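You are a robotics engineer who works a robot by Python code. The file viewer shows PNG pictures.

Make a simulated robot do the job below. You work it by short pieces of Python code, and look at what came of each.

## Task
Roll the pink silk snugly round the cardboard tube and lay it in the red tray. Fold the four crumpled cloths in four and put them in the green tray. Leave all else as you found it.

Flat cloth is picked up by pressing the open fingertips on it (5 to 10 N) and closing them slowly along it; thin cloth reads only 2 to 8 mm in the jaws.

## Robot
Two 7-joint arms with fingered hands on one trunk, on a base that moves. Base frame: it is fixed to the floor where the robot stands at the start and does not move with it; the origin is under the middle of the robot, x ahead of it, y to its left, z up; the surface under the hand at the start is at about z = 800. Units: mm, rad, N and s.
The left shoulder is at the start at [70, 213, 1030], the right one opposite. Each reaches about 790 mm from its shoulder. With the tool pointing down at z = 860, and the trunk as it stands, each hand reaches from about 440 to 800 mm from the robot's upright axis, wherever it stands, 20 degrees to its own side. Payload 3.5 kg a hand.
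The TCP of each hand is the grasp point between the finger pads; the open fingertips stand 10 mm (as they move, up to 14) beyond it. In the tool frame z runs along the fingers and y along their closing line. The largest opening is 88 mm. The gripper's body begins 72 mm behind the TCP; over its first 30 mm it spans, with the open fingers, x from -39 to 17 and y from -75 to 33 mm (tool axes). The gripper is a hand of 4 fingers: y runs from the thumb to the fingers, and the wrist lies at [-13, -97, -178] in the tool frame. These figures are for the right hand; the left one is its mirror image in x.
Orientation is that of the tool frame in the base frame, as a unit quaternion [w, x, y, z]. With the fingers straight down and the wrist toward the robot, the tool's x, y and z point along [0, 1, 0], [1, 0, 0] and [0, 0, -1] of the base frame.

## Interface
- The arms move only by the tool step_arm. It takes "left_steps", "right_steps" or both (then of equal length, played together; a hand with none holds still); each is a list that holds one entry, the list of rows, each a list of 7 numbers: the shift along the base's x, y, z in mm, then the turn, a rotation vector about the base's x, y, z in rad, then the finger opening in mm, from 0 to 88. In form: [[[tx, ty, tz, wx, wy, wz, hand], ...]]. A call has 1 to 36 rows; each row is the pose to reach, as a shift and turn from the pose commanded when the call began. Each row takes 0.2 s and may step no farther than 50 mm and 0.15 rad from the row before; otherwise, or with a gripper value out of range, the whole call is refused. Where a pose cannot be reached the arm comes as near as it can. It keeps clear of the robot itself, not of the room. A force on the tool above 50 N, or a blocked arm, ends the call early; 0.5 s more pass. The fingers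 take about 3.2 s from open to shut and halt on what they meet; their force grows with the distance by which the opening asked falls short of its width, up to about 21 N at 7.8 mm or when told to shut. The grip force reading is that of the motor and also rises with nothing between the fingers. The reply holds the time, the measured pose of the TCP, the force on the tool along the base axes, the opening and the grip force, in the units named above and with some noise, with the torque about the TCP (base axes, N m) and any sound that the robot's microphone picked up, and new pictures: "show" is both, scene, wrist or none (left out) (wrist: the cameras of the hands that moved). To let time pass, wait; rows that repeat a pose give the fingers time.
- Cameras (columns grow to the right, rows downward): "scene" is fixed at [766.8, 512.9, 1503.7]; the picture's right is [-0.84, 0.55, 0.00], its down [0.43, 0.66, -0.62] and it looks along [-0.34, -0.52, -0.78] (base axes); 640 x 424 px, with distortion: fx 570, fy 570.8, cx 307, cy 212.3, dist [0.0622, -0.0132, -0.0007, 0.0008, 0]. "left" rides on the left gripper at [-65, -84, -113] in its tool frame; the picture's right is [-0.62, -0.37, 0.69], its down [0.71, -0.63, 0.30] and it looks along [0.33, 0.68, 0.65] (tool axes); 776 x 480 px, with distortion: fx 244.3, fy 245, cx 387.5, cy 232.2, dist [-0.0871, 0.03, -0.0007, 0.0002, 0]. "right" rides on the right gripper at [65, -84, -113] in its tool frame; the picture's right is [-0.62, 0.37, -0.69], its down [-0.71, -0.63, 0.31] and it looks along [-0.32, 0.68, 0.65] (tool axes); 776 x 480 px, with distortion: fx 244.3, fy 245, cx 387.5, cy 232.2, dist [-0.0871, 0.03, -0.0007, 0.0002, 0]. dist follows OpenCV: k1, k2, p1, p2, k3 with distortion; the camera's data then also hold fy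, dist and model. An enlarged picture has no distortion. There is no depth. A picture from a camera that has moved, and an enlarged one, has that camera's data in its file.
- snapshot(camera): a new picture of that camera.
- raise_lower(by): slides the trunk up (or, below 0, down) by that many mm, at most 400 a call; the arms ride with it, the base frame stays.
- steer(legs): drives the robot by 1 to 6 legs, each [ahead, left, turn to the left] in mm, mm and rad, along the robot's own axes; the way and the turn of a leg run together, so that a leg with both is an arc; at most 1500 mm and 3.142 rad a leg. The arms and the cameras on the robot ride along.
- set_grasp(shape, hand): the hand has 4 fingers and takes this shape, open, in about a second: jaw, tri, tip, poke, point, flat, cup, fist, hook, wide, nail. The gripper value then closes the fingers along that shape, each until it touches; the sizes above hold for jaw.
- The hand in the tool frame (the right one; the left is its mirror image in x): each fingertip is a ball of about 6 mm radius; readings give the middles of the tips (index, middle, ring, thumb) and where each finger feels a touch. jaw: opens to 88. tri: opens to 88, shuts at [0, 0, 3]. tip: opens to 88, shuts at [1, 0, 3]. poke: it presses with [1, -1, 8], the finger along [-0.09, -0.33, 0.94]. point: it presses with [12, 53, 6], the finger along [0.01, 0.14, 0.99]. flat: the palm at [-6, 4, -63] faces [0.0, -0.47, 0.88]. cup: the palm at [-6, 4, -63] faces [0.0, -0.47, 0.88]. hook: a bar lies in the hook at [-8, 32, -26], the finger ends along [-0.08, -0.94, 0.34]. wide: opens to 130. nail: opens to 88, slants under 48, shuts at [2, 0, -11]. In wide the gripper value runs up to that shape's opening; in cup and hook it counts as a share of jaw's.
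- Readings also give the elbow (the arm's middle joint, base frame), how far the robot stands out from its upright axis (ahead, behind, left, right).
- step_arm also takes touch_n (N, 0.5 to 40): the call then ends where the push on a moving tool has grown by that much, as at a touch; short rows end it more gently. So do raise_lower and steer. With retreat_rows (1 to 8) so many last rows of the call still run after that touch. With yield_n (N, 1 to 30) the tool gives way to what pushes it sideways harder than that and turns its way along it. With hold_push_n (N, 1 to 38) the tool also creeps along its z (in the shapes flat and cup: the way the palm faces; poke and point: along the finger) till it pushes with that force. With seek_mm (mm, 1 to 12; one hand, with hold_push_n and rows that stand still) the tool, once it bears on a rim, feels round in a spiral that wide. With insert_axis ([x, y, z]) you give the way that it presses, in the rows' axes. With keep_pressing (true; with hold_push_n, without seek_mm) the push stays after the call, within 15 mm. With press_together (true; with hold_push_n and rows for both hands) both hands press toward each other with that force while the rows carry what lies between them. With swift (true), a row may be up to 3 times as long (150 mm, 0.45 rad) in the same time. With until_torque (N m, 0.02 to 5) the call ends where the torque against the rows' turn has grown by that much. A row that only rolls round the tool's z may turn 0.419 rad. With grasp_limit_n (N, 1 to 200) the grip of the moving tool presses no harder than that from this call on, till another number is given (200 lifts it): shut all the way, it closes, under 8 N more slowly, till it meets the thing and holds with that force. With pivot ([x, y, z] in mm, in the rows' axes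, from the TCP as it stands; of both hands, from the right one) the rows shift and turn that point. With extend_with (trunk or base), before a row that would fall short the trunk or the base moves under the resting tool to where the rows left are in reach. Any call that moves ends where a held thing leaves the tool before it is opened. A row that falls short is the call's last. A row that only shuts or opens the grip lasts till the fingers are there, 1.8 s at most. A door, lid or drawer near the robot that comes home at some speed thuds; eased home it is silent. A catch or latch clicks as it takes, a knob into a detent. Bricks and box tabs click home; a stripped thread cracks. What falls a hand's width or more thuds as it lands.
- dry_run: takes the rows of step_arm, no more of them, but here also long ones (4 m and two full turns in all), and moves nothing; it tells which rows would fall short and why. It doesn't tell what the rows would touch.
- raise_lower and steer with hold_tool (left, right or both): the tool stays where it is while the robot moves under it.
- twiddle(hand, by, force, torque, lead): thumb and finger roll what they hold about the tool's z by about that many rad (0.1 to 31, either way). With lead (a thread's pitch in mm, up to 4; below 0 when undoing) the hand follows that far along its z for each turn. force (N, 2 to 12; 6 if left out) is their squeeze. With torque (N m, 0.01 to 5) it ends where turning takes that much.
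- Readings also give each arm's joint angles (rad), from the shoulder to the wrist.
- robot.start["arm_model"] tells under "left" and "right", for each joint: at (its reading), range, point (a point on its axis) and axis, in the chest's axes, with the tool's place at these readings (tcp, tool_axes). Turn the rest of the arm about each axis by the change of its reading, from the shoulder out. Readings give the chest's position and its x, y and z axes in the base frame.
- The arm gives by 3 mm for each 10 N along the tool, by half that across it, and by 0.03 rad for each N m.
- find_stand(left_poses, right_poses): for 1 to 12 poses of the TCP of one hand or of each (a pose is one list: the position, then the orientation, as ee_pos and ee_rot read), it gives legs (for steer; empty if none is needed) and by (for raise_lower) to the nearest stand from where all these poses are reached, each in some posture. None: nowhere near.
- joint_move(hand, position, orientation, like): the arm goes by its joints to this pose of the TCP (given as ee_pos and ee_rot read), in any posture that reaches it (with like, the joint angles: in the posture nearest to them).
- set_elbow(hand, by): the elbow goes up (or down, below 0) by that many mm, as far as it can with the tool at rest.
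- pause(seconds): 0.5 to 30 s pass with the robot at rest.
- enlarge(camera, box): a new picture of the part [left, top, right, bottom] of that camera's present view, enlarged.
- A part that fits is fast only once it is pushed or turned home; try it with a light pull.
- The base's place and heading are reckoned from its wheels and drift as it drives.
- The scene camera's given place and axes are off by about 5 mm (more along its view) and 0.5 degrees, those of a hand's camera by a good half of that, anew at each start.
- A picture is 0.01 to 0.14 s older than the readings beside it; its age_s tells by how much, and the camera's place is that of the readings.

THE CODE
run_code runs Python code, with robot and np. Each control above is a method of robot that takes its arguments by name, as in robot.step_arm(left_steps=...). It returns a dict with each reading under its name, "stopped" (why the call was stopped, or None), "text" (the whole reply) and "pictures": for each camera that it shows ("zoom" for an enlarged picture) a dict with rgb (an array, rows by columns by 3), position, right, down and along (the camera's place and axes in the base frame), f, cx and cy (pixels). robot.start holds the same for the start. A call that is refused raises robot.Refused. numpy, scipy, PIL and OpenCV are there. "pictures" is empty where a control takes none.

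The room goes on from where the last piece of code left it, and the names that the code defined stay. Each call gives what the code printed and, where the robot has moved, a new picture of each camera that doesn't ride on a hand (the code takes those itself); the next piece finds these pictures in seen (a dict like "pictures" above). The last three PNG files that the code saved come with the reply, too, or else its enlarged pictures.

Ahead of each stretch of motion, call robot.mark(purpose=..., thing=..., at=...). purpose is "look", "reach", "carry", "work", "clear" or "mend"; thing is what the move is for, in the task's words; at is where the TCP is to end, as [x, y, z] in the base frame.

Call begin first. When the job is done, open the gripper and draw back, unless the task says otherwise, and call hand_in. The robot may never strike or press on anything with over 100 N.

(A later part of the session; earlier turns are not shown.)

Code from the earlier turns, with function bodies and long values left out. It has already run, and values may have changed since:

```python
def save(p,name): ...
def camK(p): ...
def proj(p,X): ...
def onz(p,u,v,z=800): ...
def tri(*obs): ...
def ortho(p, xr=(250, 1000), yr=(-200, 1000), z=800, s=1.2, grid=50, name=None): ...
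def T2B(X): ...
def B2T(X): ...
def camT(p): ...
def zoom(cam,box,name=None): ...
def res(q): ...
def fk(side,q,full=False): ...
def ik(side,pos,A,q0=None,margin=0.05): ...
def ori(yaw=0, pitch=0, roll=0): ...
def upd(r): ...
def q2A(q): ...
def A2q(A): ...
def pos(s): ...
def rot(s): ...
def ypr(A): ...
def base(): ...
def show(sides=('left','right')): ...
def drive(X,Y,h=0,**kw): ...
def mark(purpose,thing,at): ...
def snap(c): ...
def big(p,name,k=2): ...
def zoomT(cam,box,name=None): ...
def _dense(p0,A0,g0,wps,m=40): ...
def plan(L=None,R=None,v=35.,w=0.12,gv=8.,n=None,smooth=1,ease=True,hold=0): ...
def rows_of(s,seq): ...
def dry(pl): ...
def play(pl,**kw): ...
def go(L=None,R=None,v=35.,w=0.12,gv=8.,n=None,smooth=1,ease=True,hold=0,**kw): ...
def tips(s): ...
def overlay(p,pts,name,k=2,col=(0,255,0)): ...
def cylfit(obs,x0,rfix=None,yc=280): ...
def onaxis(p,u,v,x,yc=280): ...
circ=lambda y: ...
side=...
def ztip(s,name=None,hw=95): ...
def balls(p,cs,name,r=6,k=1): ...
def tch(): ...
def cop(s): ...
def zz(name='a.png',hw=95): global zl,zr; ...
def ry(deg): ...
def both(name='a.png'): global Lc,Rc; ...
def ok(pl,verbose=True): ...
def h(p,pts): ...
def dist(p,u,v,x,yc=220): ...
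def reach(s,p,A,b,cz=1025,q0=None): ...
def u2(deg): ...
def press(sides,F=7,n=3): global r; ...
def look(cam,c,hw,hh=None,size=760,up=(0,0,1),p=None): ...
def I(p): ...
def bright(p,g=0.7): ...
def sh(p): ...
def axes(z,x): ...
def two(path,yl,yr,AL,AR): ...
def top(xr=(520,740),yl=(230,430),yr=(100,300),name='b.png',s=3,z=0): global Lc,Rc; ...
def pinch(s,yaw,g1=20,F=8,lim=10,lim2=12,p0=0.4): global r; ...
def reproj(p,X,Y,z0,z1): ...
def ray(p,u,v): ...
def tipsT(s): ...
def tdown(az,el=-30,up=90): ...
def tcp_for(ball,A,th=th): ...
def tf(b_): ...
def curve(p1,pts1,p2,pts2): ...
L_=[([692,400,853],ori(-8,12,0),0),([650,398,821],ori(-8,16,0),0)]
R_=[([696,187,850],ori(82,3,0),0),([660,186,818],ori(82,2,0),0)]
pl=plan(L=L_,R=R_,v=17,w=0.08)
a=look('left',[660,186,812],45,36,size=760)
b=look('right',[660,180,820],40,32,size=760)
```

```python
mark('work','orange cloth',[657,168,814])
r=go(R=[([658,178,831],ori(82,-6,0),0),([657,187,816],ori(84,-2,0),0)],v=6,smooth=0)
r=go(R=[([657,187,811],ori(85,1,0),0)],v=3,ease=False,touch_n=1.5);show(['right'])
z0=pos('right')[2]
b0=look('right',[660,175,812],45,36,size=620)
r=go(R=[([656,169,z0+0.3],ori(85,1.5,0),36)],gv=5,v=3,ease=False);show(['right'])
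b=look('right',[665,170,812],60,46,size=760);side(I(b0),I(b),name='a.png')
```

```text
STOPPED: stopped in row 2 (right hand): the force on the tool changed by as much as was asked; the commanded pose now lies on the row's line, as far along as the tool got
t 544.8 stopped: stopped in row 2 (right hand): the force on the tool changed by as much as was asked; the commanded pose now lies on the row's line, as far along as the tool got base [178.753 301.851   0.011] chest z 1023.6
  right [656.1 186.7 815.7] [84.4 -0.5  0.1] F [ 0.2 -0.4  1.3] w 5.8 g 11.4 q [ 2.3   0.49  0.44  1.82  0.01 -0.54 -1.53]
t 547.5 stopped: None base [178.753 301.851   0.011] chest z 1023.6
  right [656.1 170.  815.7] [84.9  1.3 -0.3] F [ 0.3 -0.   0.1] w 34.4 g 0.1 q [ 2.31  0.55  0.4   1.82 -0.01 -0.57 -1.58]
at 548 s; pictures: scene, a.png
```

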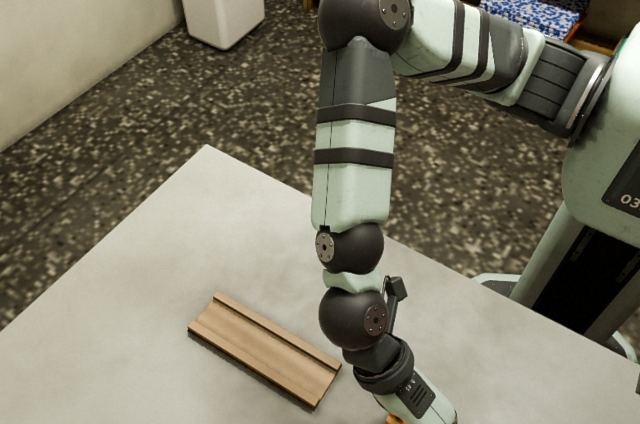

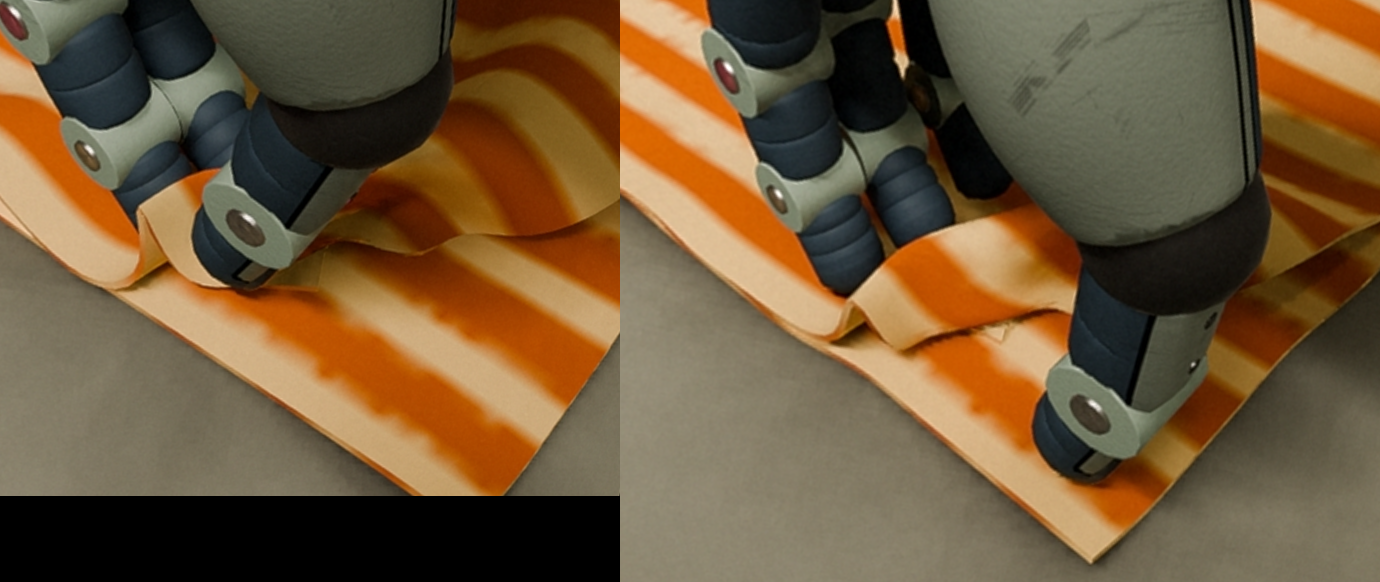

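```python
mark('mend','orange cloth',[657,180,838])
r=go(R=[([657,171,818],ori(85,1.5,0),33),([657,183,817],ori(85,1.5,0),6),([657,185,817],ori(85,1.5,0),0)],gv=6,ease=False,hold=1,grasp_limit_n=8);show(['right'])
r=go(R=[([657,183,832],ori(85,-10,0),0),([657,180,838],ori(85,-30,0),0)],v=10,w=0.1);show(['right'])
b=look('right',[660,170,822],50,40,size=760);side(I(b),name='a.png')
```

```text
t 549.4 stopped: None base [178.753 301.851   0.011] chest z 1023.7
  right [656.1 184.8 817.4] [85.5  1.8  0.1] F [0.3 0.1 0.9] w 0.0 g 4.9 q [ 2.29  0.52  0.43  1.81 -0.02 -0.56 -1.56]
t 551.5 stopped: None base [178.753 301.851   0.011] chest z 1023.7
  right [657.9 182.2 837.4] [ 84.9 -30.    0.2] F [0.5 3.4 0.4] w 0.0 g 8.4 q [ 2.42  0.07  0.43  1.71  0.28 -0.7  -1.38]
at 551 s; pictures: scene, a.png
```

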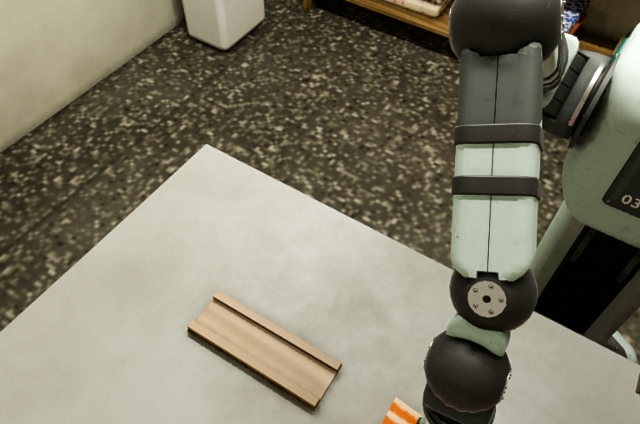

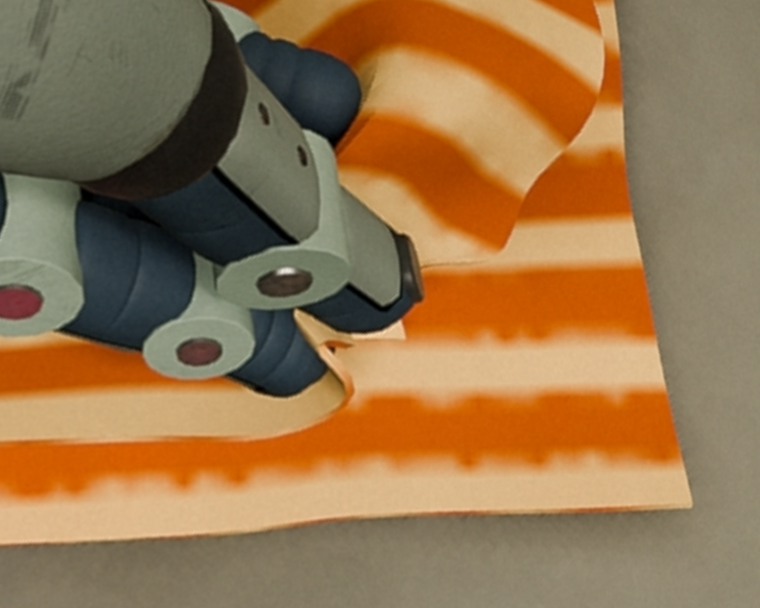

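```python
mark('mend','orange cloth',[668,335,812])
r=go(L=[([651,398,823],None,16)],R=[([657,187,835],ori(85,-26,0),0)],gv=4,ease=False)
pl=plan(L=[([643,400,842],ori(-12,12,0),20),([650,380,865],ori(-40,5,0),26),([668,335,845],ori(-72,0.5,0),30),([668,335,822],ori(-72,0.5,0),30)],v=18,w=0.13)
if ok(pl):
    r=play(pl)
    r=go(L=[([668,335,809],None,30)],v=6,ease=False,touch_n=3)
    r=go(L=[(None,None,None)],n=3,ease=False,hold_push_n=5,keep_pressing=True);show(['left'])
    r=go(R=[([656,196,827],ori(85,-16,0),0),([654,208,819],ori(85,-4,0),0)],v=6);show()
    b=look('right',[660,185,815],60,46,size=760);a=look('left',[665,260,812],110,70,size=760);side(I(b),I(a),name='a.png')
```

```text
STOPPED: stopped in row 3 (left hand): the force on the tool changed by as much as was asked; the commanded pose now lies on the row's line, as far along as the tool got
t 557.6 stopped: None base [178.753 301.851   0.011] chest z 1024.2
  left [668.1 335.  811.2] [-72.    0.5   0.2] F [0.1 0.9 5.2] w 30.2 g 0.1 q [ 2.11  0.46  0.82  1.81  0.3  -0.26 -1.34]
t 559.1 stopped: None base [178.753 301.851   0.011] chest z 1024.1
  left [667.6 334.6 811.6] [-72.    0.4   0.2] F [-0.3  1.2  5.9] w 27.5 g 0.0 q [ 2.11  0.46  0.82  1.81  0.3  -0.26 -1.34]
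  right [653.8 207.4 819.5] [84.9 -3.8  0. ] F [ 0.7 -0.5  1. ] w 0.0 g 7.9 q [ 2.31  0.4   0.46  1.82  0.02 -0.52 -1.46]
at 559 s; pictures: scene, a.png
```

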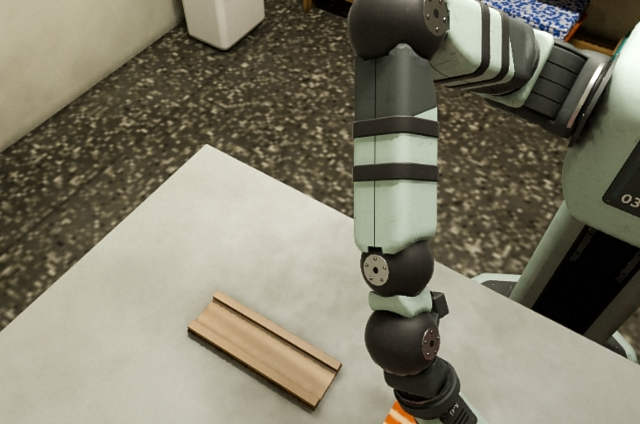

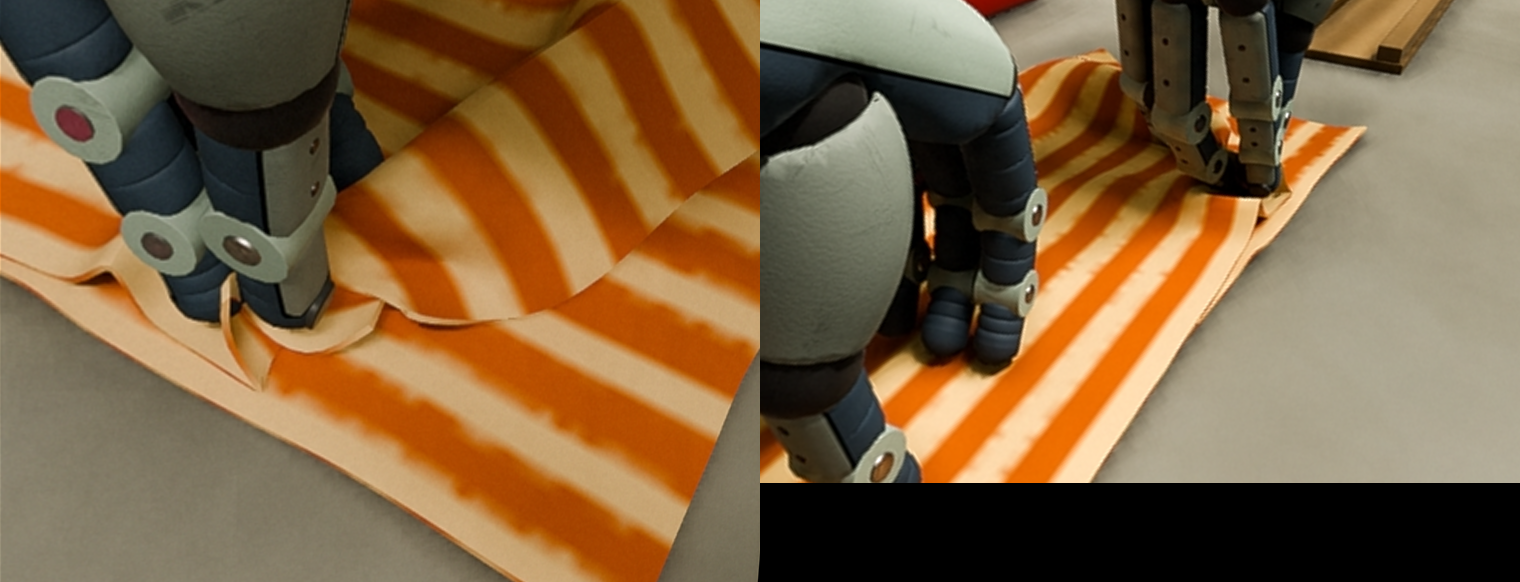

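```python
import inspect
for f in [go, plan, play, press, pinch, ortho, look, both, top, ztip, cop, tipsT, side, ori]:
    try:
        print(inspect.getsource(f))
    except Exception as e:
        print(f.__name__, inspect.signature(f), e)
show(['left','right'])
both('a')
```

```text
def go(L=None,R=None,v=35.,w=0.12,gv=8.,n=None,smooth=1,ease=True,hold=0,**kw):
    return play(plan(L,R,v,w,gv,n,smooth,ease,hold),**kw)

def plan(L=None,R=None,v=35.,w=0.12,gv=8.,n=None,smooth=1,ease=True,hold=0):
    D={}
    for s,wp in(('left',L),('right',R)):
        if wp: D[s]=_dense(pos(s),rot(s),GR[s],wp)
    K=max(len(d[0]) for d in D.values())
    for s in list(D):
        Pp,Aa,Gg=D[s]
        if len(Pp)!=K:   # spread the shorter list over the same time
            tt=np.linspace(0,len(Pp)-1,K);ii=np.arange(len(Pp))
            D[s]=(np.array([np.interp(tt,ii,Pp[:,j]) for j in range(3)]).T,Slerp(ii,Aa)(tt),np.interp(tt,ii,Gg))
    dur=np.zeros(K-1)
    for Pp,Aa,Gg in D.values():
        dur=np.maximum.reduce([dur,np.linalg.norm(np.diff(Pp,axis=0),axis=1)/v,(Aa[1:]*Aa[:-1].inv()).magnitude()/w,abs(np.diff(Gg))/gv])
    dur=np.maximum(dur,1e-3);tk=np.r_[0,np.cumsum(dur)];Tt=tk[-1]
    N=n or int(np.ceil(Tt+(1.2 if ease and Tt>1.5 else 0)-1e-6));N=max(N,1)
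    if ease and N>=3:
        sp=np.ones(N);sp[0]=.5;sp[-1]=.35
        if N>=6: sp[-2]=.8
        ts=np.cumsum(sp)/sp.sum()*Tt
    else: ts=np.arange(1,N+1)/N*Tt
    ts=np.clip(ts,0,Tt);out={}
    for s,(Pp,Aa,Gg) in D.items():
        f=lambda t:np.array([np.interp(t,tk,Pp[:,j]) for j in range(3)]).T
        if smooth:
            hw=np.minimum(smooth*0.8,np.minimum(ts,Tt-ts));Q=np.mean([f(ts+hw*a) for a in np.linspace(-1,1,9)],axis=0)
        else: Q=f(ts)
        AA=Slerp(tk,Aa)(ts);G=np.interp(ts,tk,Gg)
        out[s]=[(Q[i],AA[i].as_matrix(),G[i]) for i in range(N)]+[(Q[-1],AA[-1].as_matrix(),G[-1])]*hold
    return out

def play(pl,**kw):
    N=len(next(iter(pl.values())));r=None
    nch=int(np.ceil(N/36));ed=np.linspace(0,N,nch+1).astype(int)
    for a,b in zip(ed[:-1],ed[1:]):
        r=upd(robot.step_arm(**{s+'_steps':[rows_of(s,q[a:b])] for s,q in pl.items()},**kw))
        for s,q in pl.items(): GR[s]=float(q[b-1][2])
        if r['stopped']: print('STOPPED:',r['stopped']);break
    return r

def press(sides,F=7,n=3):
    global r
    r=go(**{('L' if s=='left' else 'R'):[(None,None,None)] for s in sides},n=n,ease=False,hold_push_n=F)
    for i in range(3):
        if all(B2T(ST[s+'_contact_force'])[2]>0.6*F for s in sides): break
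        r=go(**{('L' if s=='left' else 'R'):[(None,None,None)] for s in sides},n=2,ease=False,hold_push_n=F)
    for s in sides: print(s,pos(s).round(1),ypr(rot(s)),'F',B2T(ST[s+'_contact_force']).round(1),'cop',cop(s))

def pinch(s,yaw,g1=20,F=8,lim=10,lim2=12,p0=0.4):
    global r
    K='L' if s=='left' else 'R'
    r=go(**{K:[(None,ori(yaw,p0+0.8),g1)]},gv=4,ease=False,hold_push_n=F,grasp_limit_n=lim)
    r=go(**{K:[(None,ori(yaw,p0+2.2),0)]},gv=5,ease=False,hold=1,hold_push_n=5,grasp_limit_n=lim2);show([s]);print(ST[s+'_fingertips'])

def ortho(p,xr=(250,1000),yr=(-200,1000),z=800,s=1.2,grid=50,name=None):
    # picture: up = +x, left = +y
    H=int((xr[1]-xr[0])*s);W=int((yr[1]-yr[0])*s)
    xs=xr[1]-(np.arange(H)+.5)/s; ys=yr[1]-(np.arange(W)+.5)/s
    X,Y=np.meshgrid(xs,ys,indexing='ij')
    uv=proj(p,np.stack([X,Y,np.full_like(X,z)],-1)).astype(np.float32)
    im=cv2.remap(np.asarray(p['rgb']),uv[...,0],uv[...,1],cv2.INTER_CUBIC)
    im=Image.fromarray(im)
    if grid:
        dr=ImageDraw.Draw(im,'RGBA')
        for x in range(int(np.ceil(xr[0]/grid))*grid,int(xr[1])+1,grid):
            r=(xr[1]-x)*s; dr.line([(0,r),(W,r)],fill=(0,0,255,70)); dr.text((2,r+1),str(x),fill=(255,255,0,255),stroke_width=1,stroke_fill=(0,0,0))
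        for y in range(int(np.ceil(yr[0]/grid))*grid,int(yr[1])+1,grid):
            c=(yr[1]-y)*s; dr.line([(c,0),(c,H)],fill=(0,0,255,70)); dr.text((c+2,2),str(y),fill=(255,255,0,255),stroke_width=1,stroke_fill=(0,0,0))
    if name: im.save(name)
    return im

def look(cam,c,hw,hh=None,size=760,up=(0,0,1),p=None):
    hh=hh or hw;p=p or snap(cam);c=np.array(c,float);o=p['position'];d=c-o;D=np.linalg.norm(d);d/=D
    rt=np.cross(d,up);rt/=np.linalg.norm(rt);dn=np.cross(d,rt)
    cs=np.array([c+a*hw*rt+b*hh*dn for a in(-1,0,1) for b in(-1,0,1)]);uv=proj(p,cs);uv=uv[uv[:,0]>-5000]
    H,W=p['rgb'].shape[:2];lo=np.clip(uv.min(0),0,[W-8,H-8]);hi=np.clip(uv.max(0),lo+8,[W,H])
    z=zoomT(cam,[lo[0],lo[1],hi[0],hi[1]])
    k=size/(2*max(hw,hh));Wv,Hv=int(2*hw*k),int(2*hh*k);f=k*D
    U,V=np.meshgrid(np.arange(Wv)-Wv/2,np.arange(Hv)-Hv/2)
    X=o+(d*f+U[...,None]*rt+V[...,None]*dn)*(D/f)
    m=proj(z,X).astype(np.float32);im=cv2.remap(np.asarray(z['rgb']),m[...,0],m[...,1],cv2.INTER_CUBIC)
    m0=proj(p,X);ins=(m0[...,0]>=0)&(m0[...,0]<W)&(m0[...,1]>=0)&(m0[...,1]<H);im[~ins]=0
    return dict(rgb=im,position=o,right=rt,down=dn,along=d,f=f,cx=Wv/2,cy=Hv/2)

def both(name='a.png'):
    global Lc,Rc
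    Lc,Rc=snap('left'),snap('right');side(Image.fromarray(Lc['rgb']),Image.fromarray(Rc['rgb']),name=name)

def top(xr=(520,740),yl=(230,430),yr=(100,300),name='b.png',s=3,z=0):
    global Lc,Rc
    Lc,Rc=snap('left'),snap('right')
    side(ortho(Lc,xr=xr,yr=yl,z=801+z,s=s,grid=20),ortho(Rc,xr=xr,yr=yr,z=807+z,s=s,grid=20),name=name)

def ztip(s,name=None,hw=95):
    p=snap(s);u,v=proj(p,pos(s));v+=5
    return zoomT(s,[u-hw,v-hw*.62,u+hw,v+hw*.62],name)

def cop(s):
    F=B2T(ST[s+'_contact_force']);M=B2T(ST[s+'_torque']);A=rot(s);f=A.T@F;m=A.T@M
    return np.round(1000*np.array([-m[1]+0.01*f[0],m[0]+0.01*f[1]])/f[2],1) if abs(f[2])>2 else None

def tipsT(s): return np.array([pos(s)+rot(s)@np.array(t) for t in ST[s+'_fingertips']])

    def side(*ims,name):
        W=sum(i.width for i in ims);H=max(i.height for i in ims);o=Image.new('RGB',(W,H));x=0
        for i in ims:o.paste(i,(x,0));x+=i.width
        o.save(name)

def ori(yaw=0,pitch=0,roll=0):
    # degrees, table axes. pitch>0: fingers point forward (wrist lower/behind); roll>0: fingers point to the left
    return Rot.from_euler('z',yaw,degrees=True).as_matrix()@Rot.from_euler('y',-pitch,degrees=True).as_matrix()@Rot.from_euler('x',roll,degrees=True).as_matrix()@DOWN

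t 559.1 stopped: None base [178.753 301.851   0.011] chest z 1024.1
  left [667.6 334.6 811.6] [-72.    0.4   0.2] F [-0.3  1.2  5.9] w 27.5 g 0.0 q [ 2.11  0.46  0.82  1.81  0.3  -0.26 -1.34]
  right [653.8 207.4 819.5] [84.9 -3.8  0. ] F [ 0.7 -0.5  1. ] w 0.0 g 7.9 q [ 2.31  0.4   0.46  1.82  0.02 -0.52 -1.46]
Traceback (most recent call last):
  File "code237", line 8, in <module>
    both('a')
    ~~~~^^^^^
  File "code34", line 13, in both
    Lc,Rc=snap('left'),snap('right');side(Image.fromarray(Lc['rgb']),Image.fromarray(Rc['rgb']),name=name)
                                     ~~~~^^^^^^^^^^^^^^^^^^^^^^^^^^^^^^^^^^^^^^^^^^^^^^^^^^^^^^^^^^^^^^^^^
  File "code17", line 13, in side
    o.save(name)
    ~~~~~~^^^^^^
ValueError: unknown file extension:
at 559 s; pictures: none, as the robot has not moved
```

```python
both('a.png')
top(xr=(600,830),yl=(250,470),yr=(90,320),name='b.png',s=3.5)
c1=look('right',(655,170,815),90,60,size=900);c2=look('scene',(700,270,810),200,130,size=900)
side(I(c1),I(c2),name='c.png')
print(tipsT('right').round(0))
```

```text
[[646. 209. 817.]
 [663. 210. 813.]
 [677. 203. 819.]
 [653. 200. 816.]]
at 559 s; pictures: a.png, b.png, c.png
```

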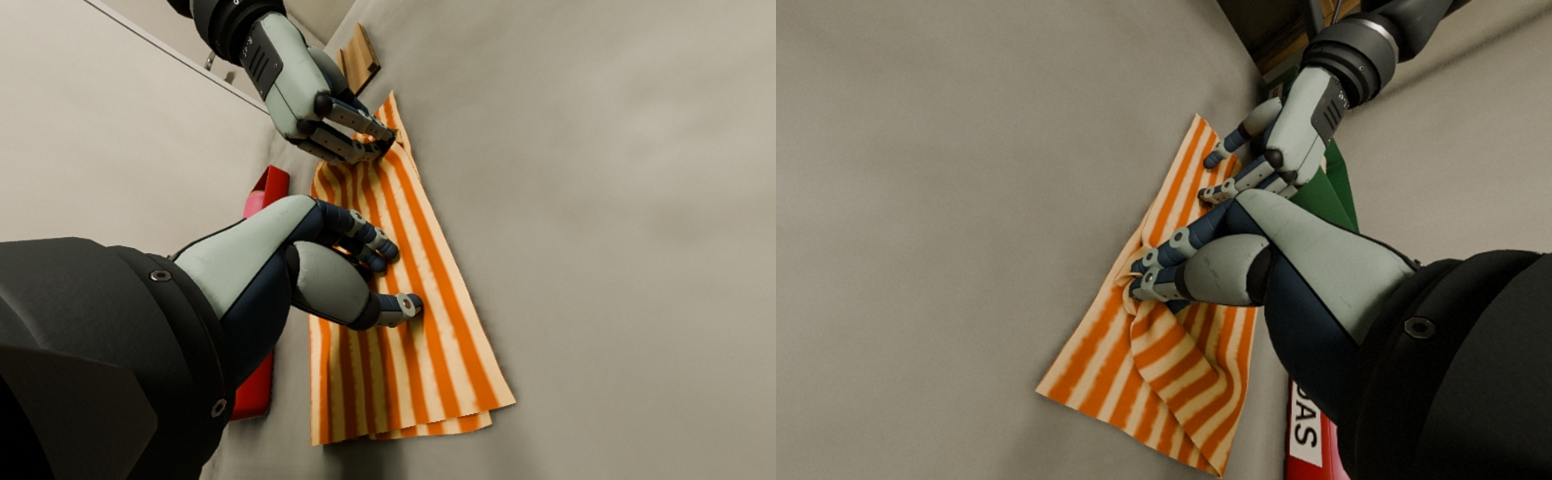

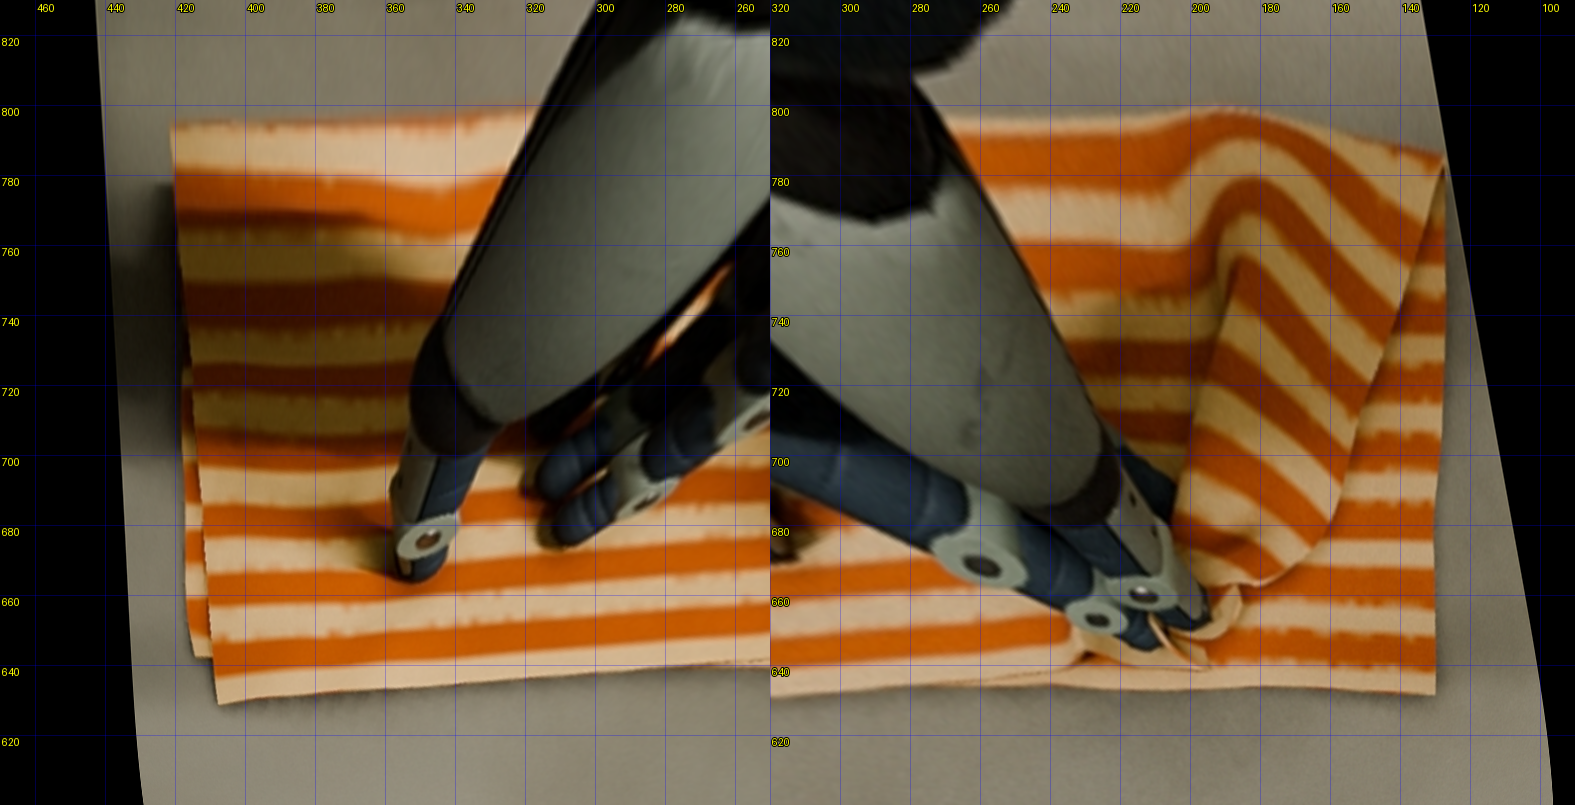

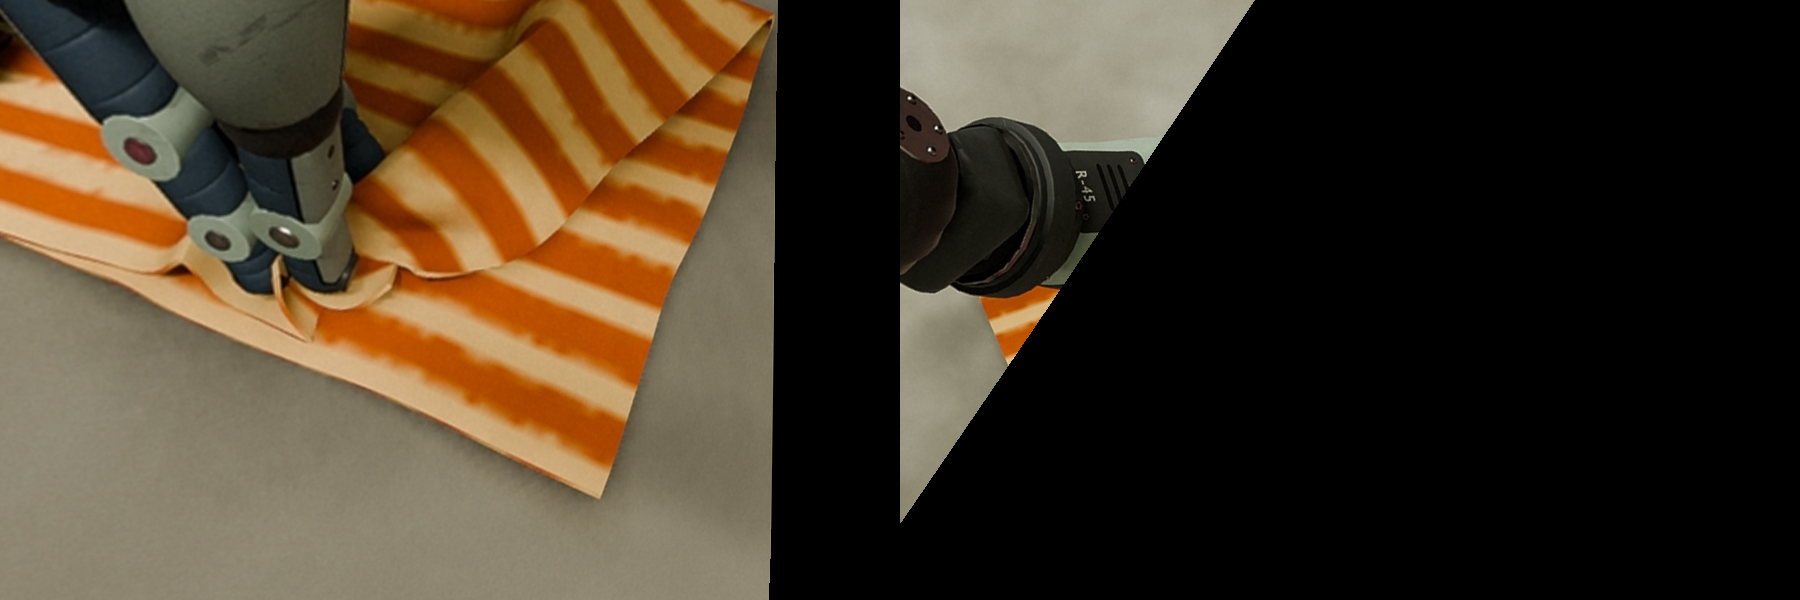

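```python
c1=look('right',(652,200,812),45,32,size=940);c2=look('left',(652,200,812),60,42,size=940)
side(I(c1),I(c2),name='c.png')
```

```text
at 559 s; pictures: c.png
```

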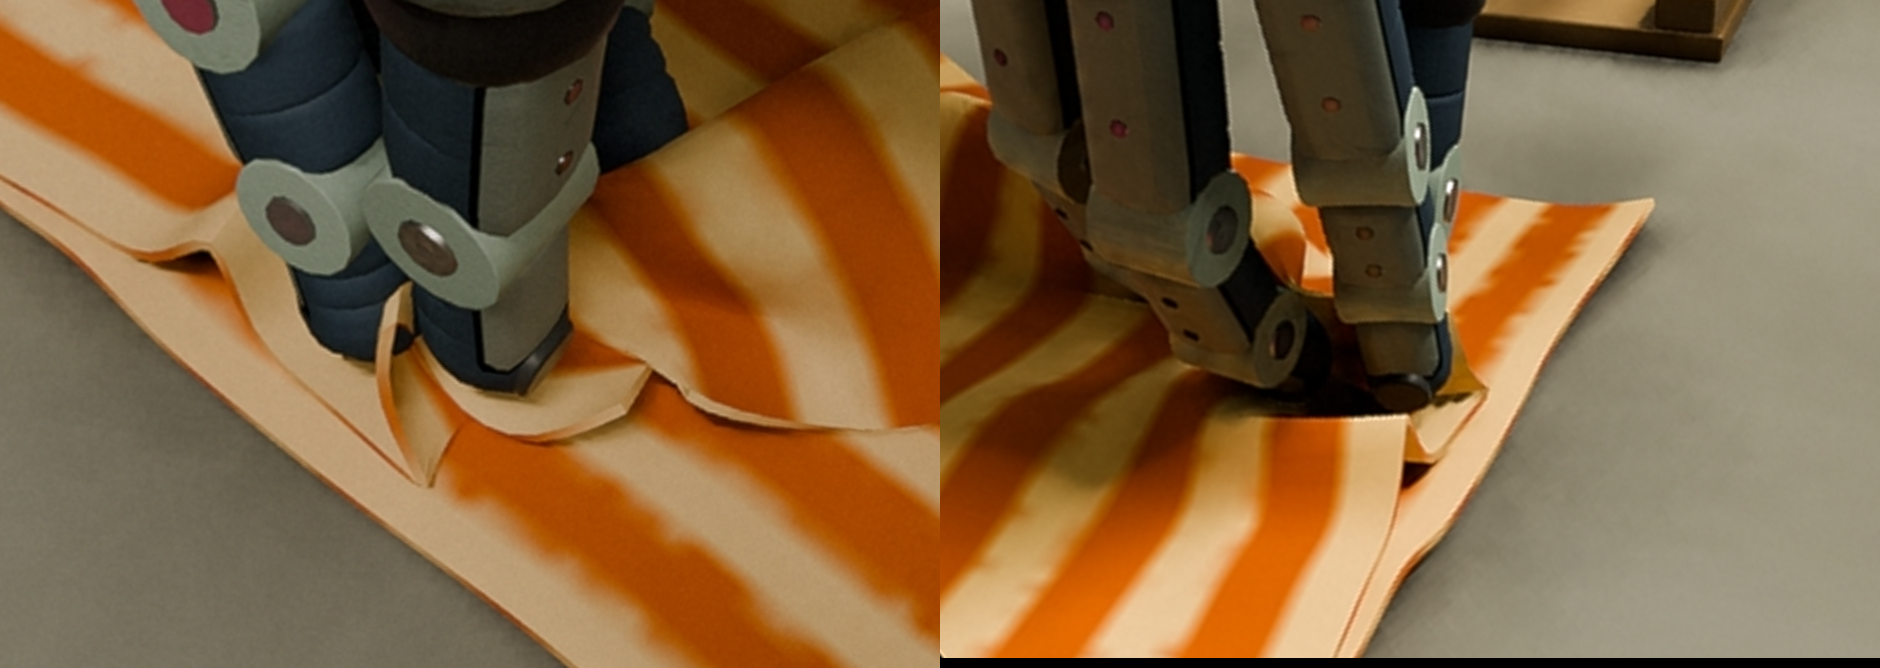

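```python
mark('mend','orange striped cloth',(652,185,814))
r=go(R=[((653.5,201,815.5),ori(86,0),None)],n=3,ease=False)
press(['right'],4.5)
p=pos('right')
r=go(R=[((p[0]-0.5,p[1]-11,p[2]+0.6),ori(87,4),20)],n=7,ease=False,hold_push_n=4.5);show(['left','right'])
print(tipsT('right').round(0))
c1=look('right',(655,180,812),75,50,size=940);c2=look('left',(655,180,812),80,55,size=940)
side(I(c1),I(c2),name='c.png')
```

```text
right [653.7 202.8 817. ] [86.1 -0.  -0.2] F [0.1 0.6 5. ] cop [ 6.5 -7.5]
t 563.2 stopped: None base [178.753 301.851   0.011] chest z 1024.1
  left [668.5 334.9 811.5] [-72.    0.4   0.2] F [-0.2  1.3  5.3] w 30.2 g 0.1 q [ 2.11  0.45  0.82  1.81  0.3  -0.26 -1.34]
  right [652.6 190.4 815.4] [87.   4.   0.2] F [0.4 0.2 0.4] w 21.2 g 0.1 q [ 2.27  0.52  0.42  1.81 -0.08 -0.57 -1.57]
[[648. 207. 813.]
 [662. 206. 814.]
 [677. 205. 816.]
 [651. 175. 812.]]
at 563 s; pictures: scene, c.png
```

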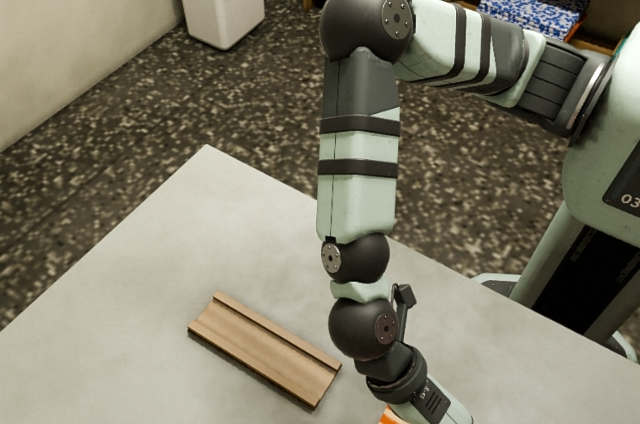

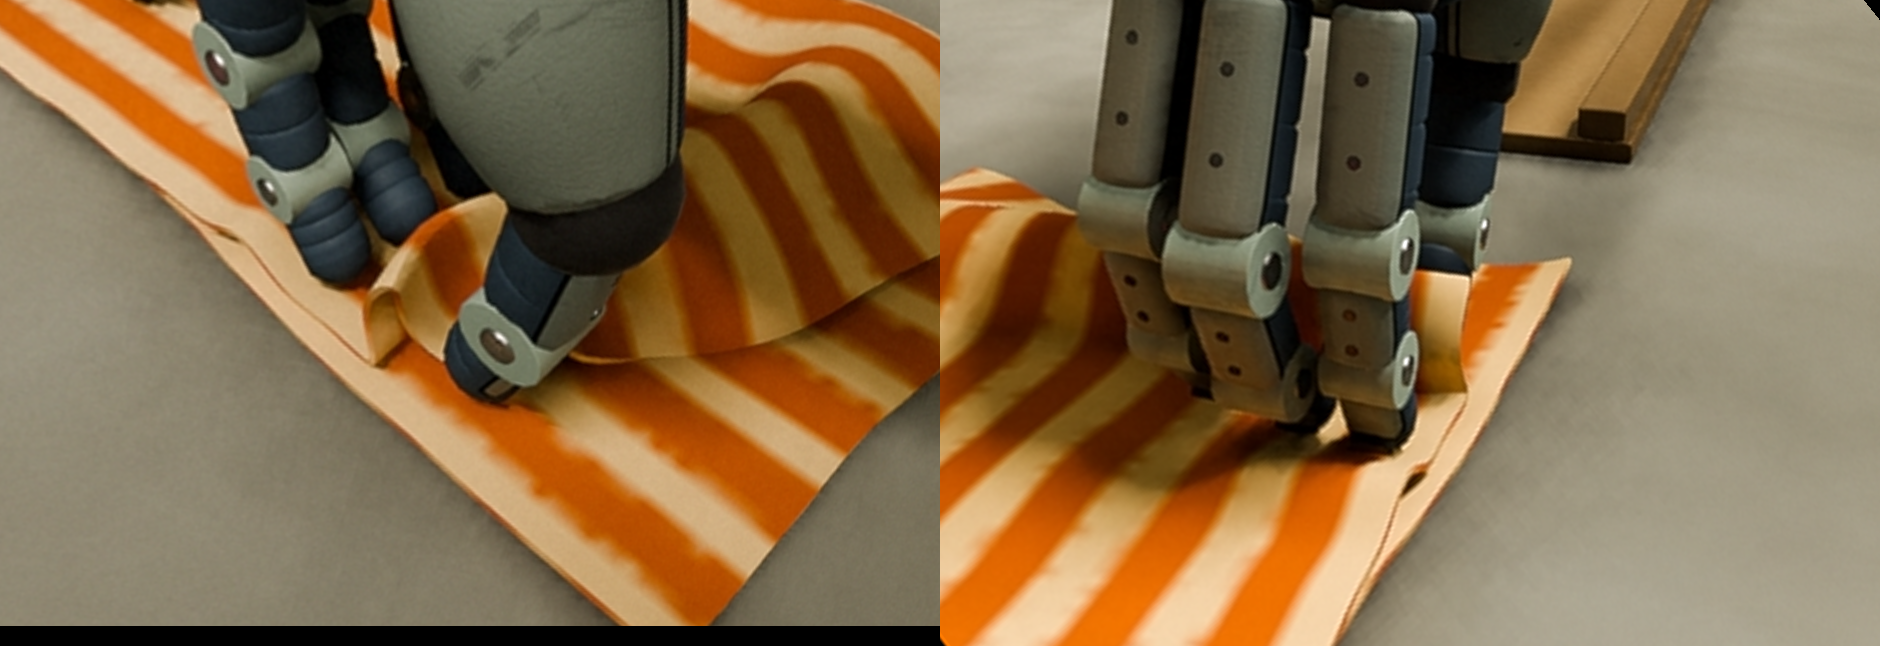

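```python
r=upd(robot.pause(seconds=0.5)) if False else None
show(['left','right'])
c1=look('right',(655,180,812),40,30,size=940);c2=look('left',(655,180,812),50,37,size=940)
side(I(c1),I(c2),name='c.png')
Rc=snap('right');ortho(Rc,xr=(610,810),yr=(100,280),z=808,s=4.5,grid=20,name='b.png')
```

```text
t 563.2 stopped: None base [178.753 301.851   0.011] chest z 1024.1
  left [668.5 334.9 811.5] [-72.    0.4   0.2] F [-0.2  1.3  5.3] w 30.2 g 0.1 q [ 2.11  0.45  0.82  1.81  0.3  -0.26 -1.34]
  right [652.6 190.4 815.4] [87.   4.   0.2] F [0.4 0.2 0.4] w 21.2 g 0.1 q [ 2.27  0.52  0.42  1.81 -0.08 -0.57 -1.57]
at 563 s; pictures: c.png, b.png
```

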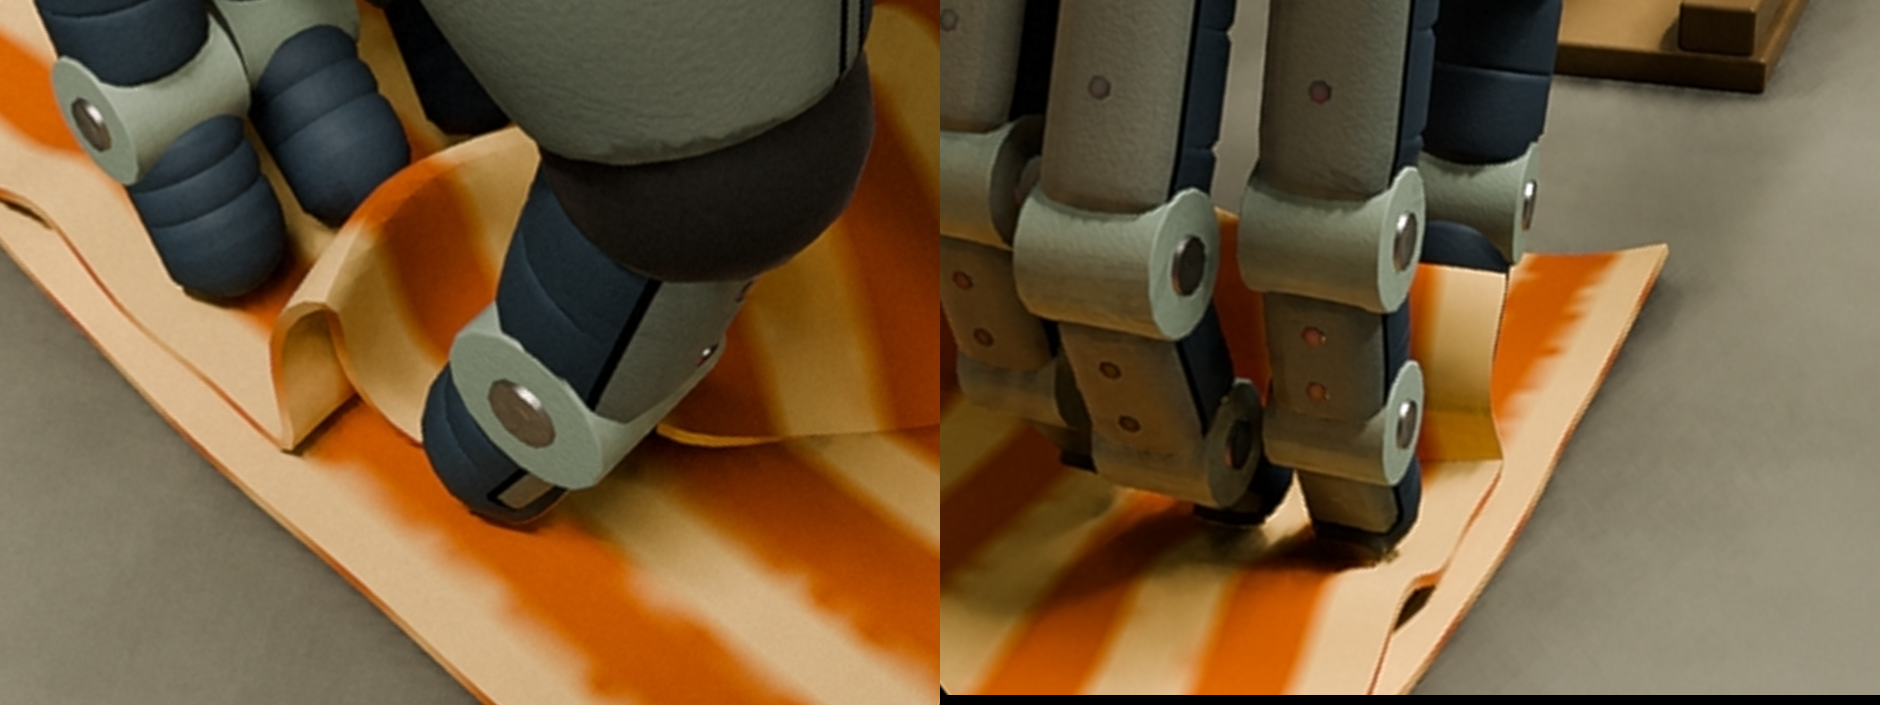

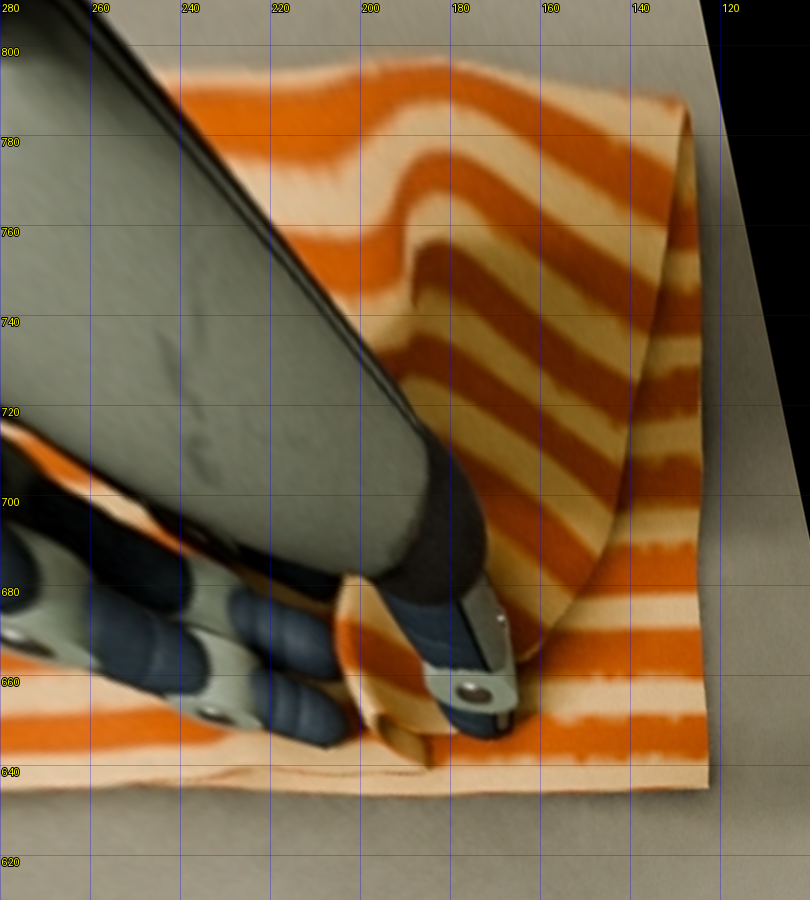

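```python
def thumbTCP(T,A,g): return np.array(T,float)-A@np.array([0,-(g/2+6),3.0])
A=ori(87,15)
mark('mend','orange striped cloth',thumbTCP((660,178,822),A,44))
A1=ori(87,9)
r=go(R=[(thumbTCP((651,172,821),A1,30),A1,30),(thumbTCP((657,174,824),A,44),A,44)],v=10,gv=5);show(['right'])
print(tipsT('right').round(0))
c1=look('right',(655,180,812),45,32,size=940);c2=look('left',(655,180,812),55,39,size=940)
side(I(c1),I(c2),name='c.png')
Rc=snap('right');ortho(Rc,xr=(610,730),yr=(110,240),z=808,s=6,grid=10,name='b.png')
```

```text
t 564.9 stopped: None base [178.753 301.851   0.011] chest z 1024.1
  right [658.6 200.1 833.8] [87.  14.8  0.1] F [ 0.2 -0.2  0. ] w 41.9 g 0.1 q [ 2.22  0.63  0.46  1.79 -0.19 -0.62 -1.57]
[[655. 227. 838.]
 [669. 226. 838.]
 [683. 226. 841.]
 [657. 173. 824.]]
at 565 s; pictures: scene, c.png, b.png
```

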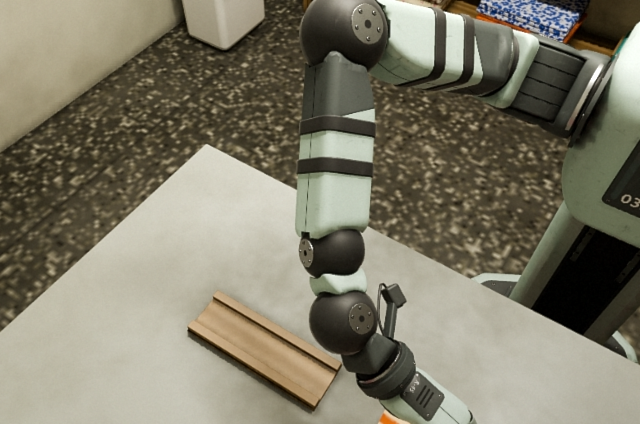

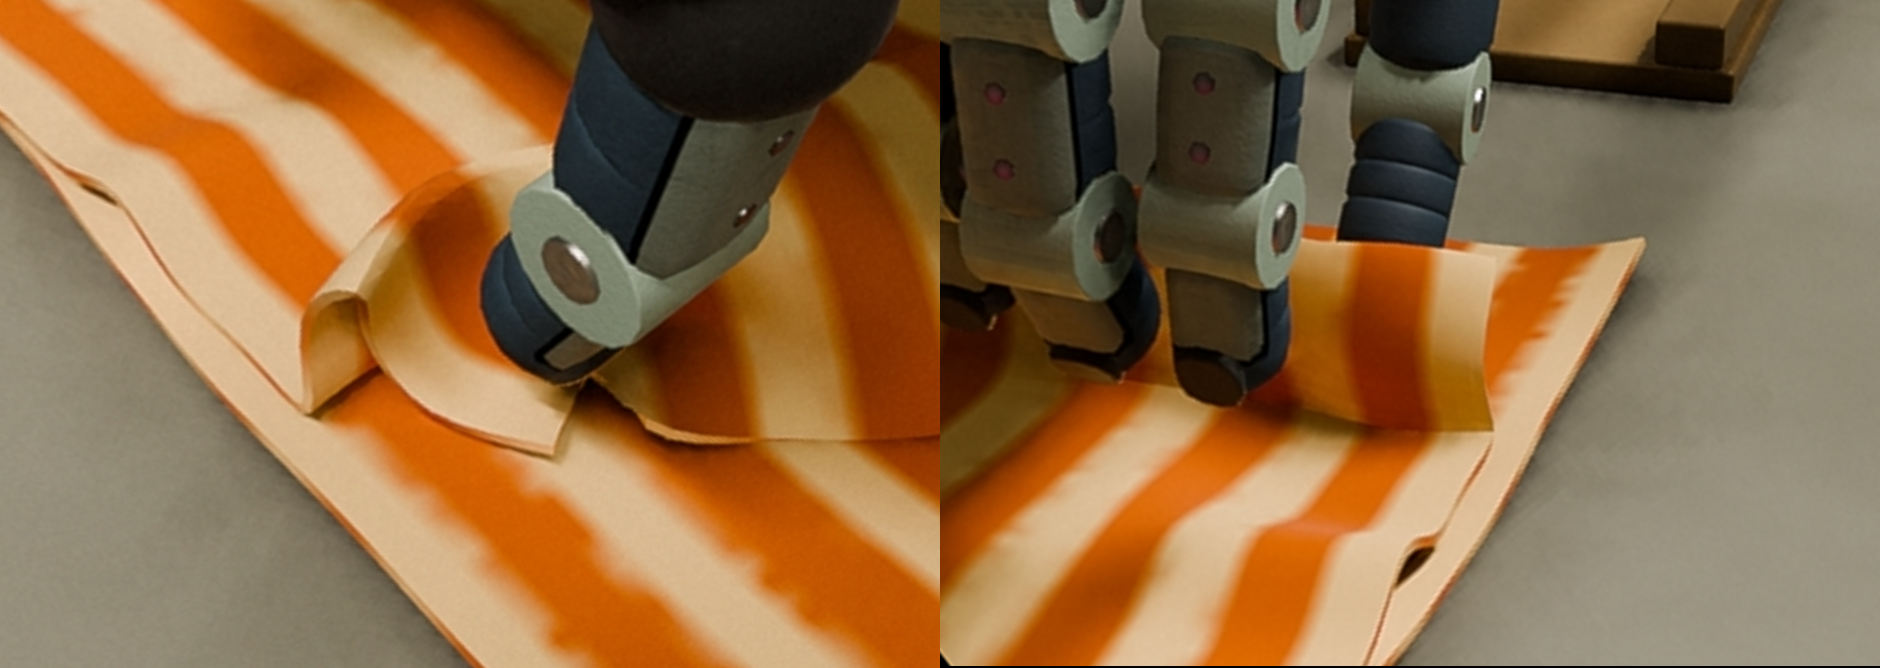

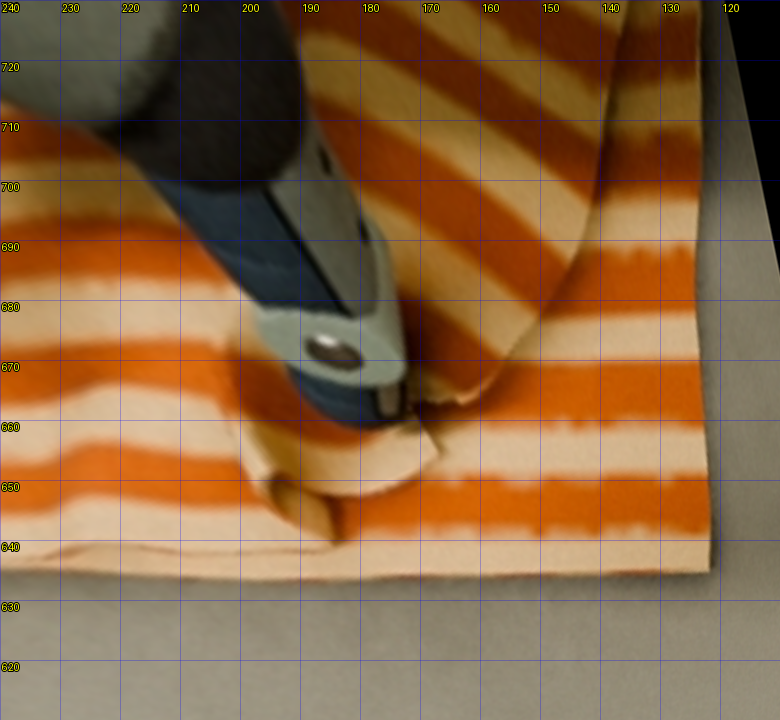

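```python
mark('mend','orange striped cloth',thumbTCP((649,155,812),A,44))
r=go(R=[(thumbTCP((657.5,176,818),A,44),A,44),(thumbTCP((657.5,176,811),A,44),A,44)],v=5,touch_n=3.5,ease=False);show(['right'])
press(['right'],5,n=2)
p=pos('right')
r=go(R=[(p+np.array([-7,-18,0]),None,None)],v=4,hold_push_n=5);show(['right'])
print(tipsT('right').round(0))
c1=look('right',(650,165,812),55,39,size=940)
Rc=snap('right');side(I(c1),ortho(Rc,xr=(610,730),yr=(110,240),z=808,s=6,grid=10),name='b.png')
```

```text
t 565.8 stopped: None base [178.753 301.851   0.011] chest z 1024.1
  right [659.  202.4 822.8] [87.  14.9 -0.1] F [ 0.  -0.4  2. ] w 42.5 g 0.0 q [ 2.19  0.62  0.46  1.78 -0.2  -0.6  -1.58]
right [659.2 202.3 822.3] [87.  14.7 -0.1] F [ 0.3 -1.4  5. ] cop [  3.4 -21.7]
t 568.3 stopped: None base [178.753 301.851   0.011] chest z 1024.3
  right [653.6 187.9 821.5] [87.3 14.9 -0.4] F [1.5 3.3 8. ] w 42.3 g 0.1 q [ 2.21  0.66  0.42  1.8  -0.21 -0.61 -1.62]
[[650. 214. 825.]
 [664. 215. 826.]
 [677. 214. 829.]
 [653. 163. 812.]]
at 568 s; pictures: scene, b.png
```

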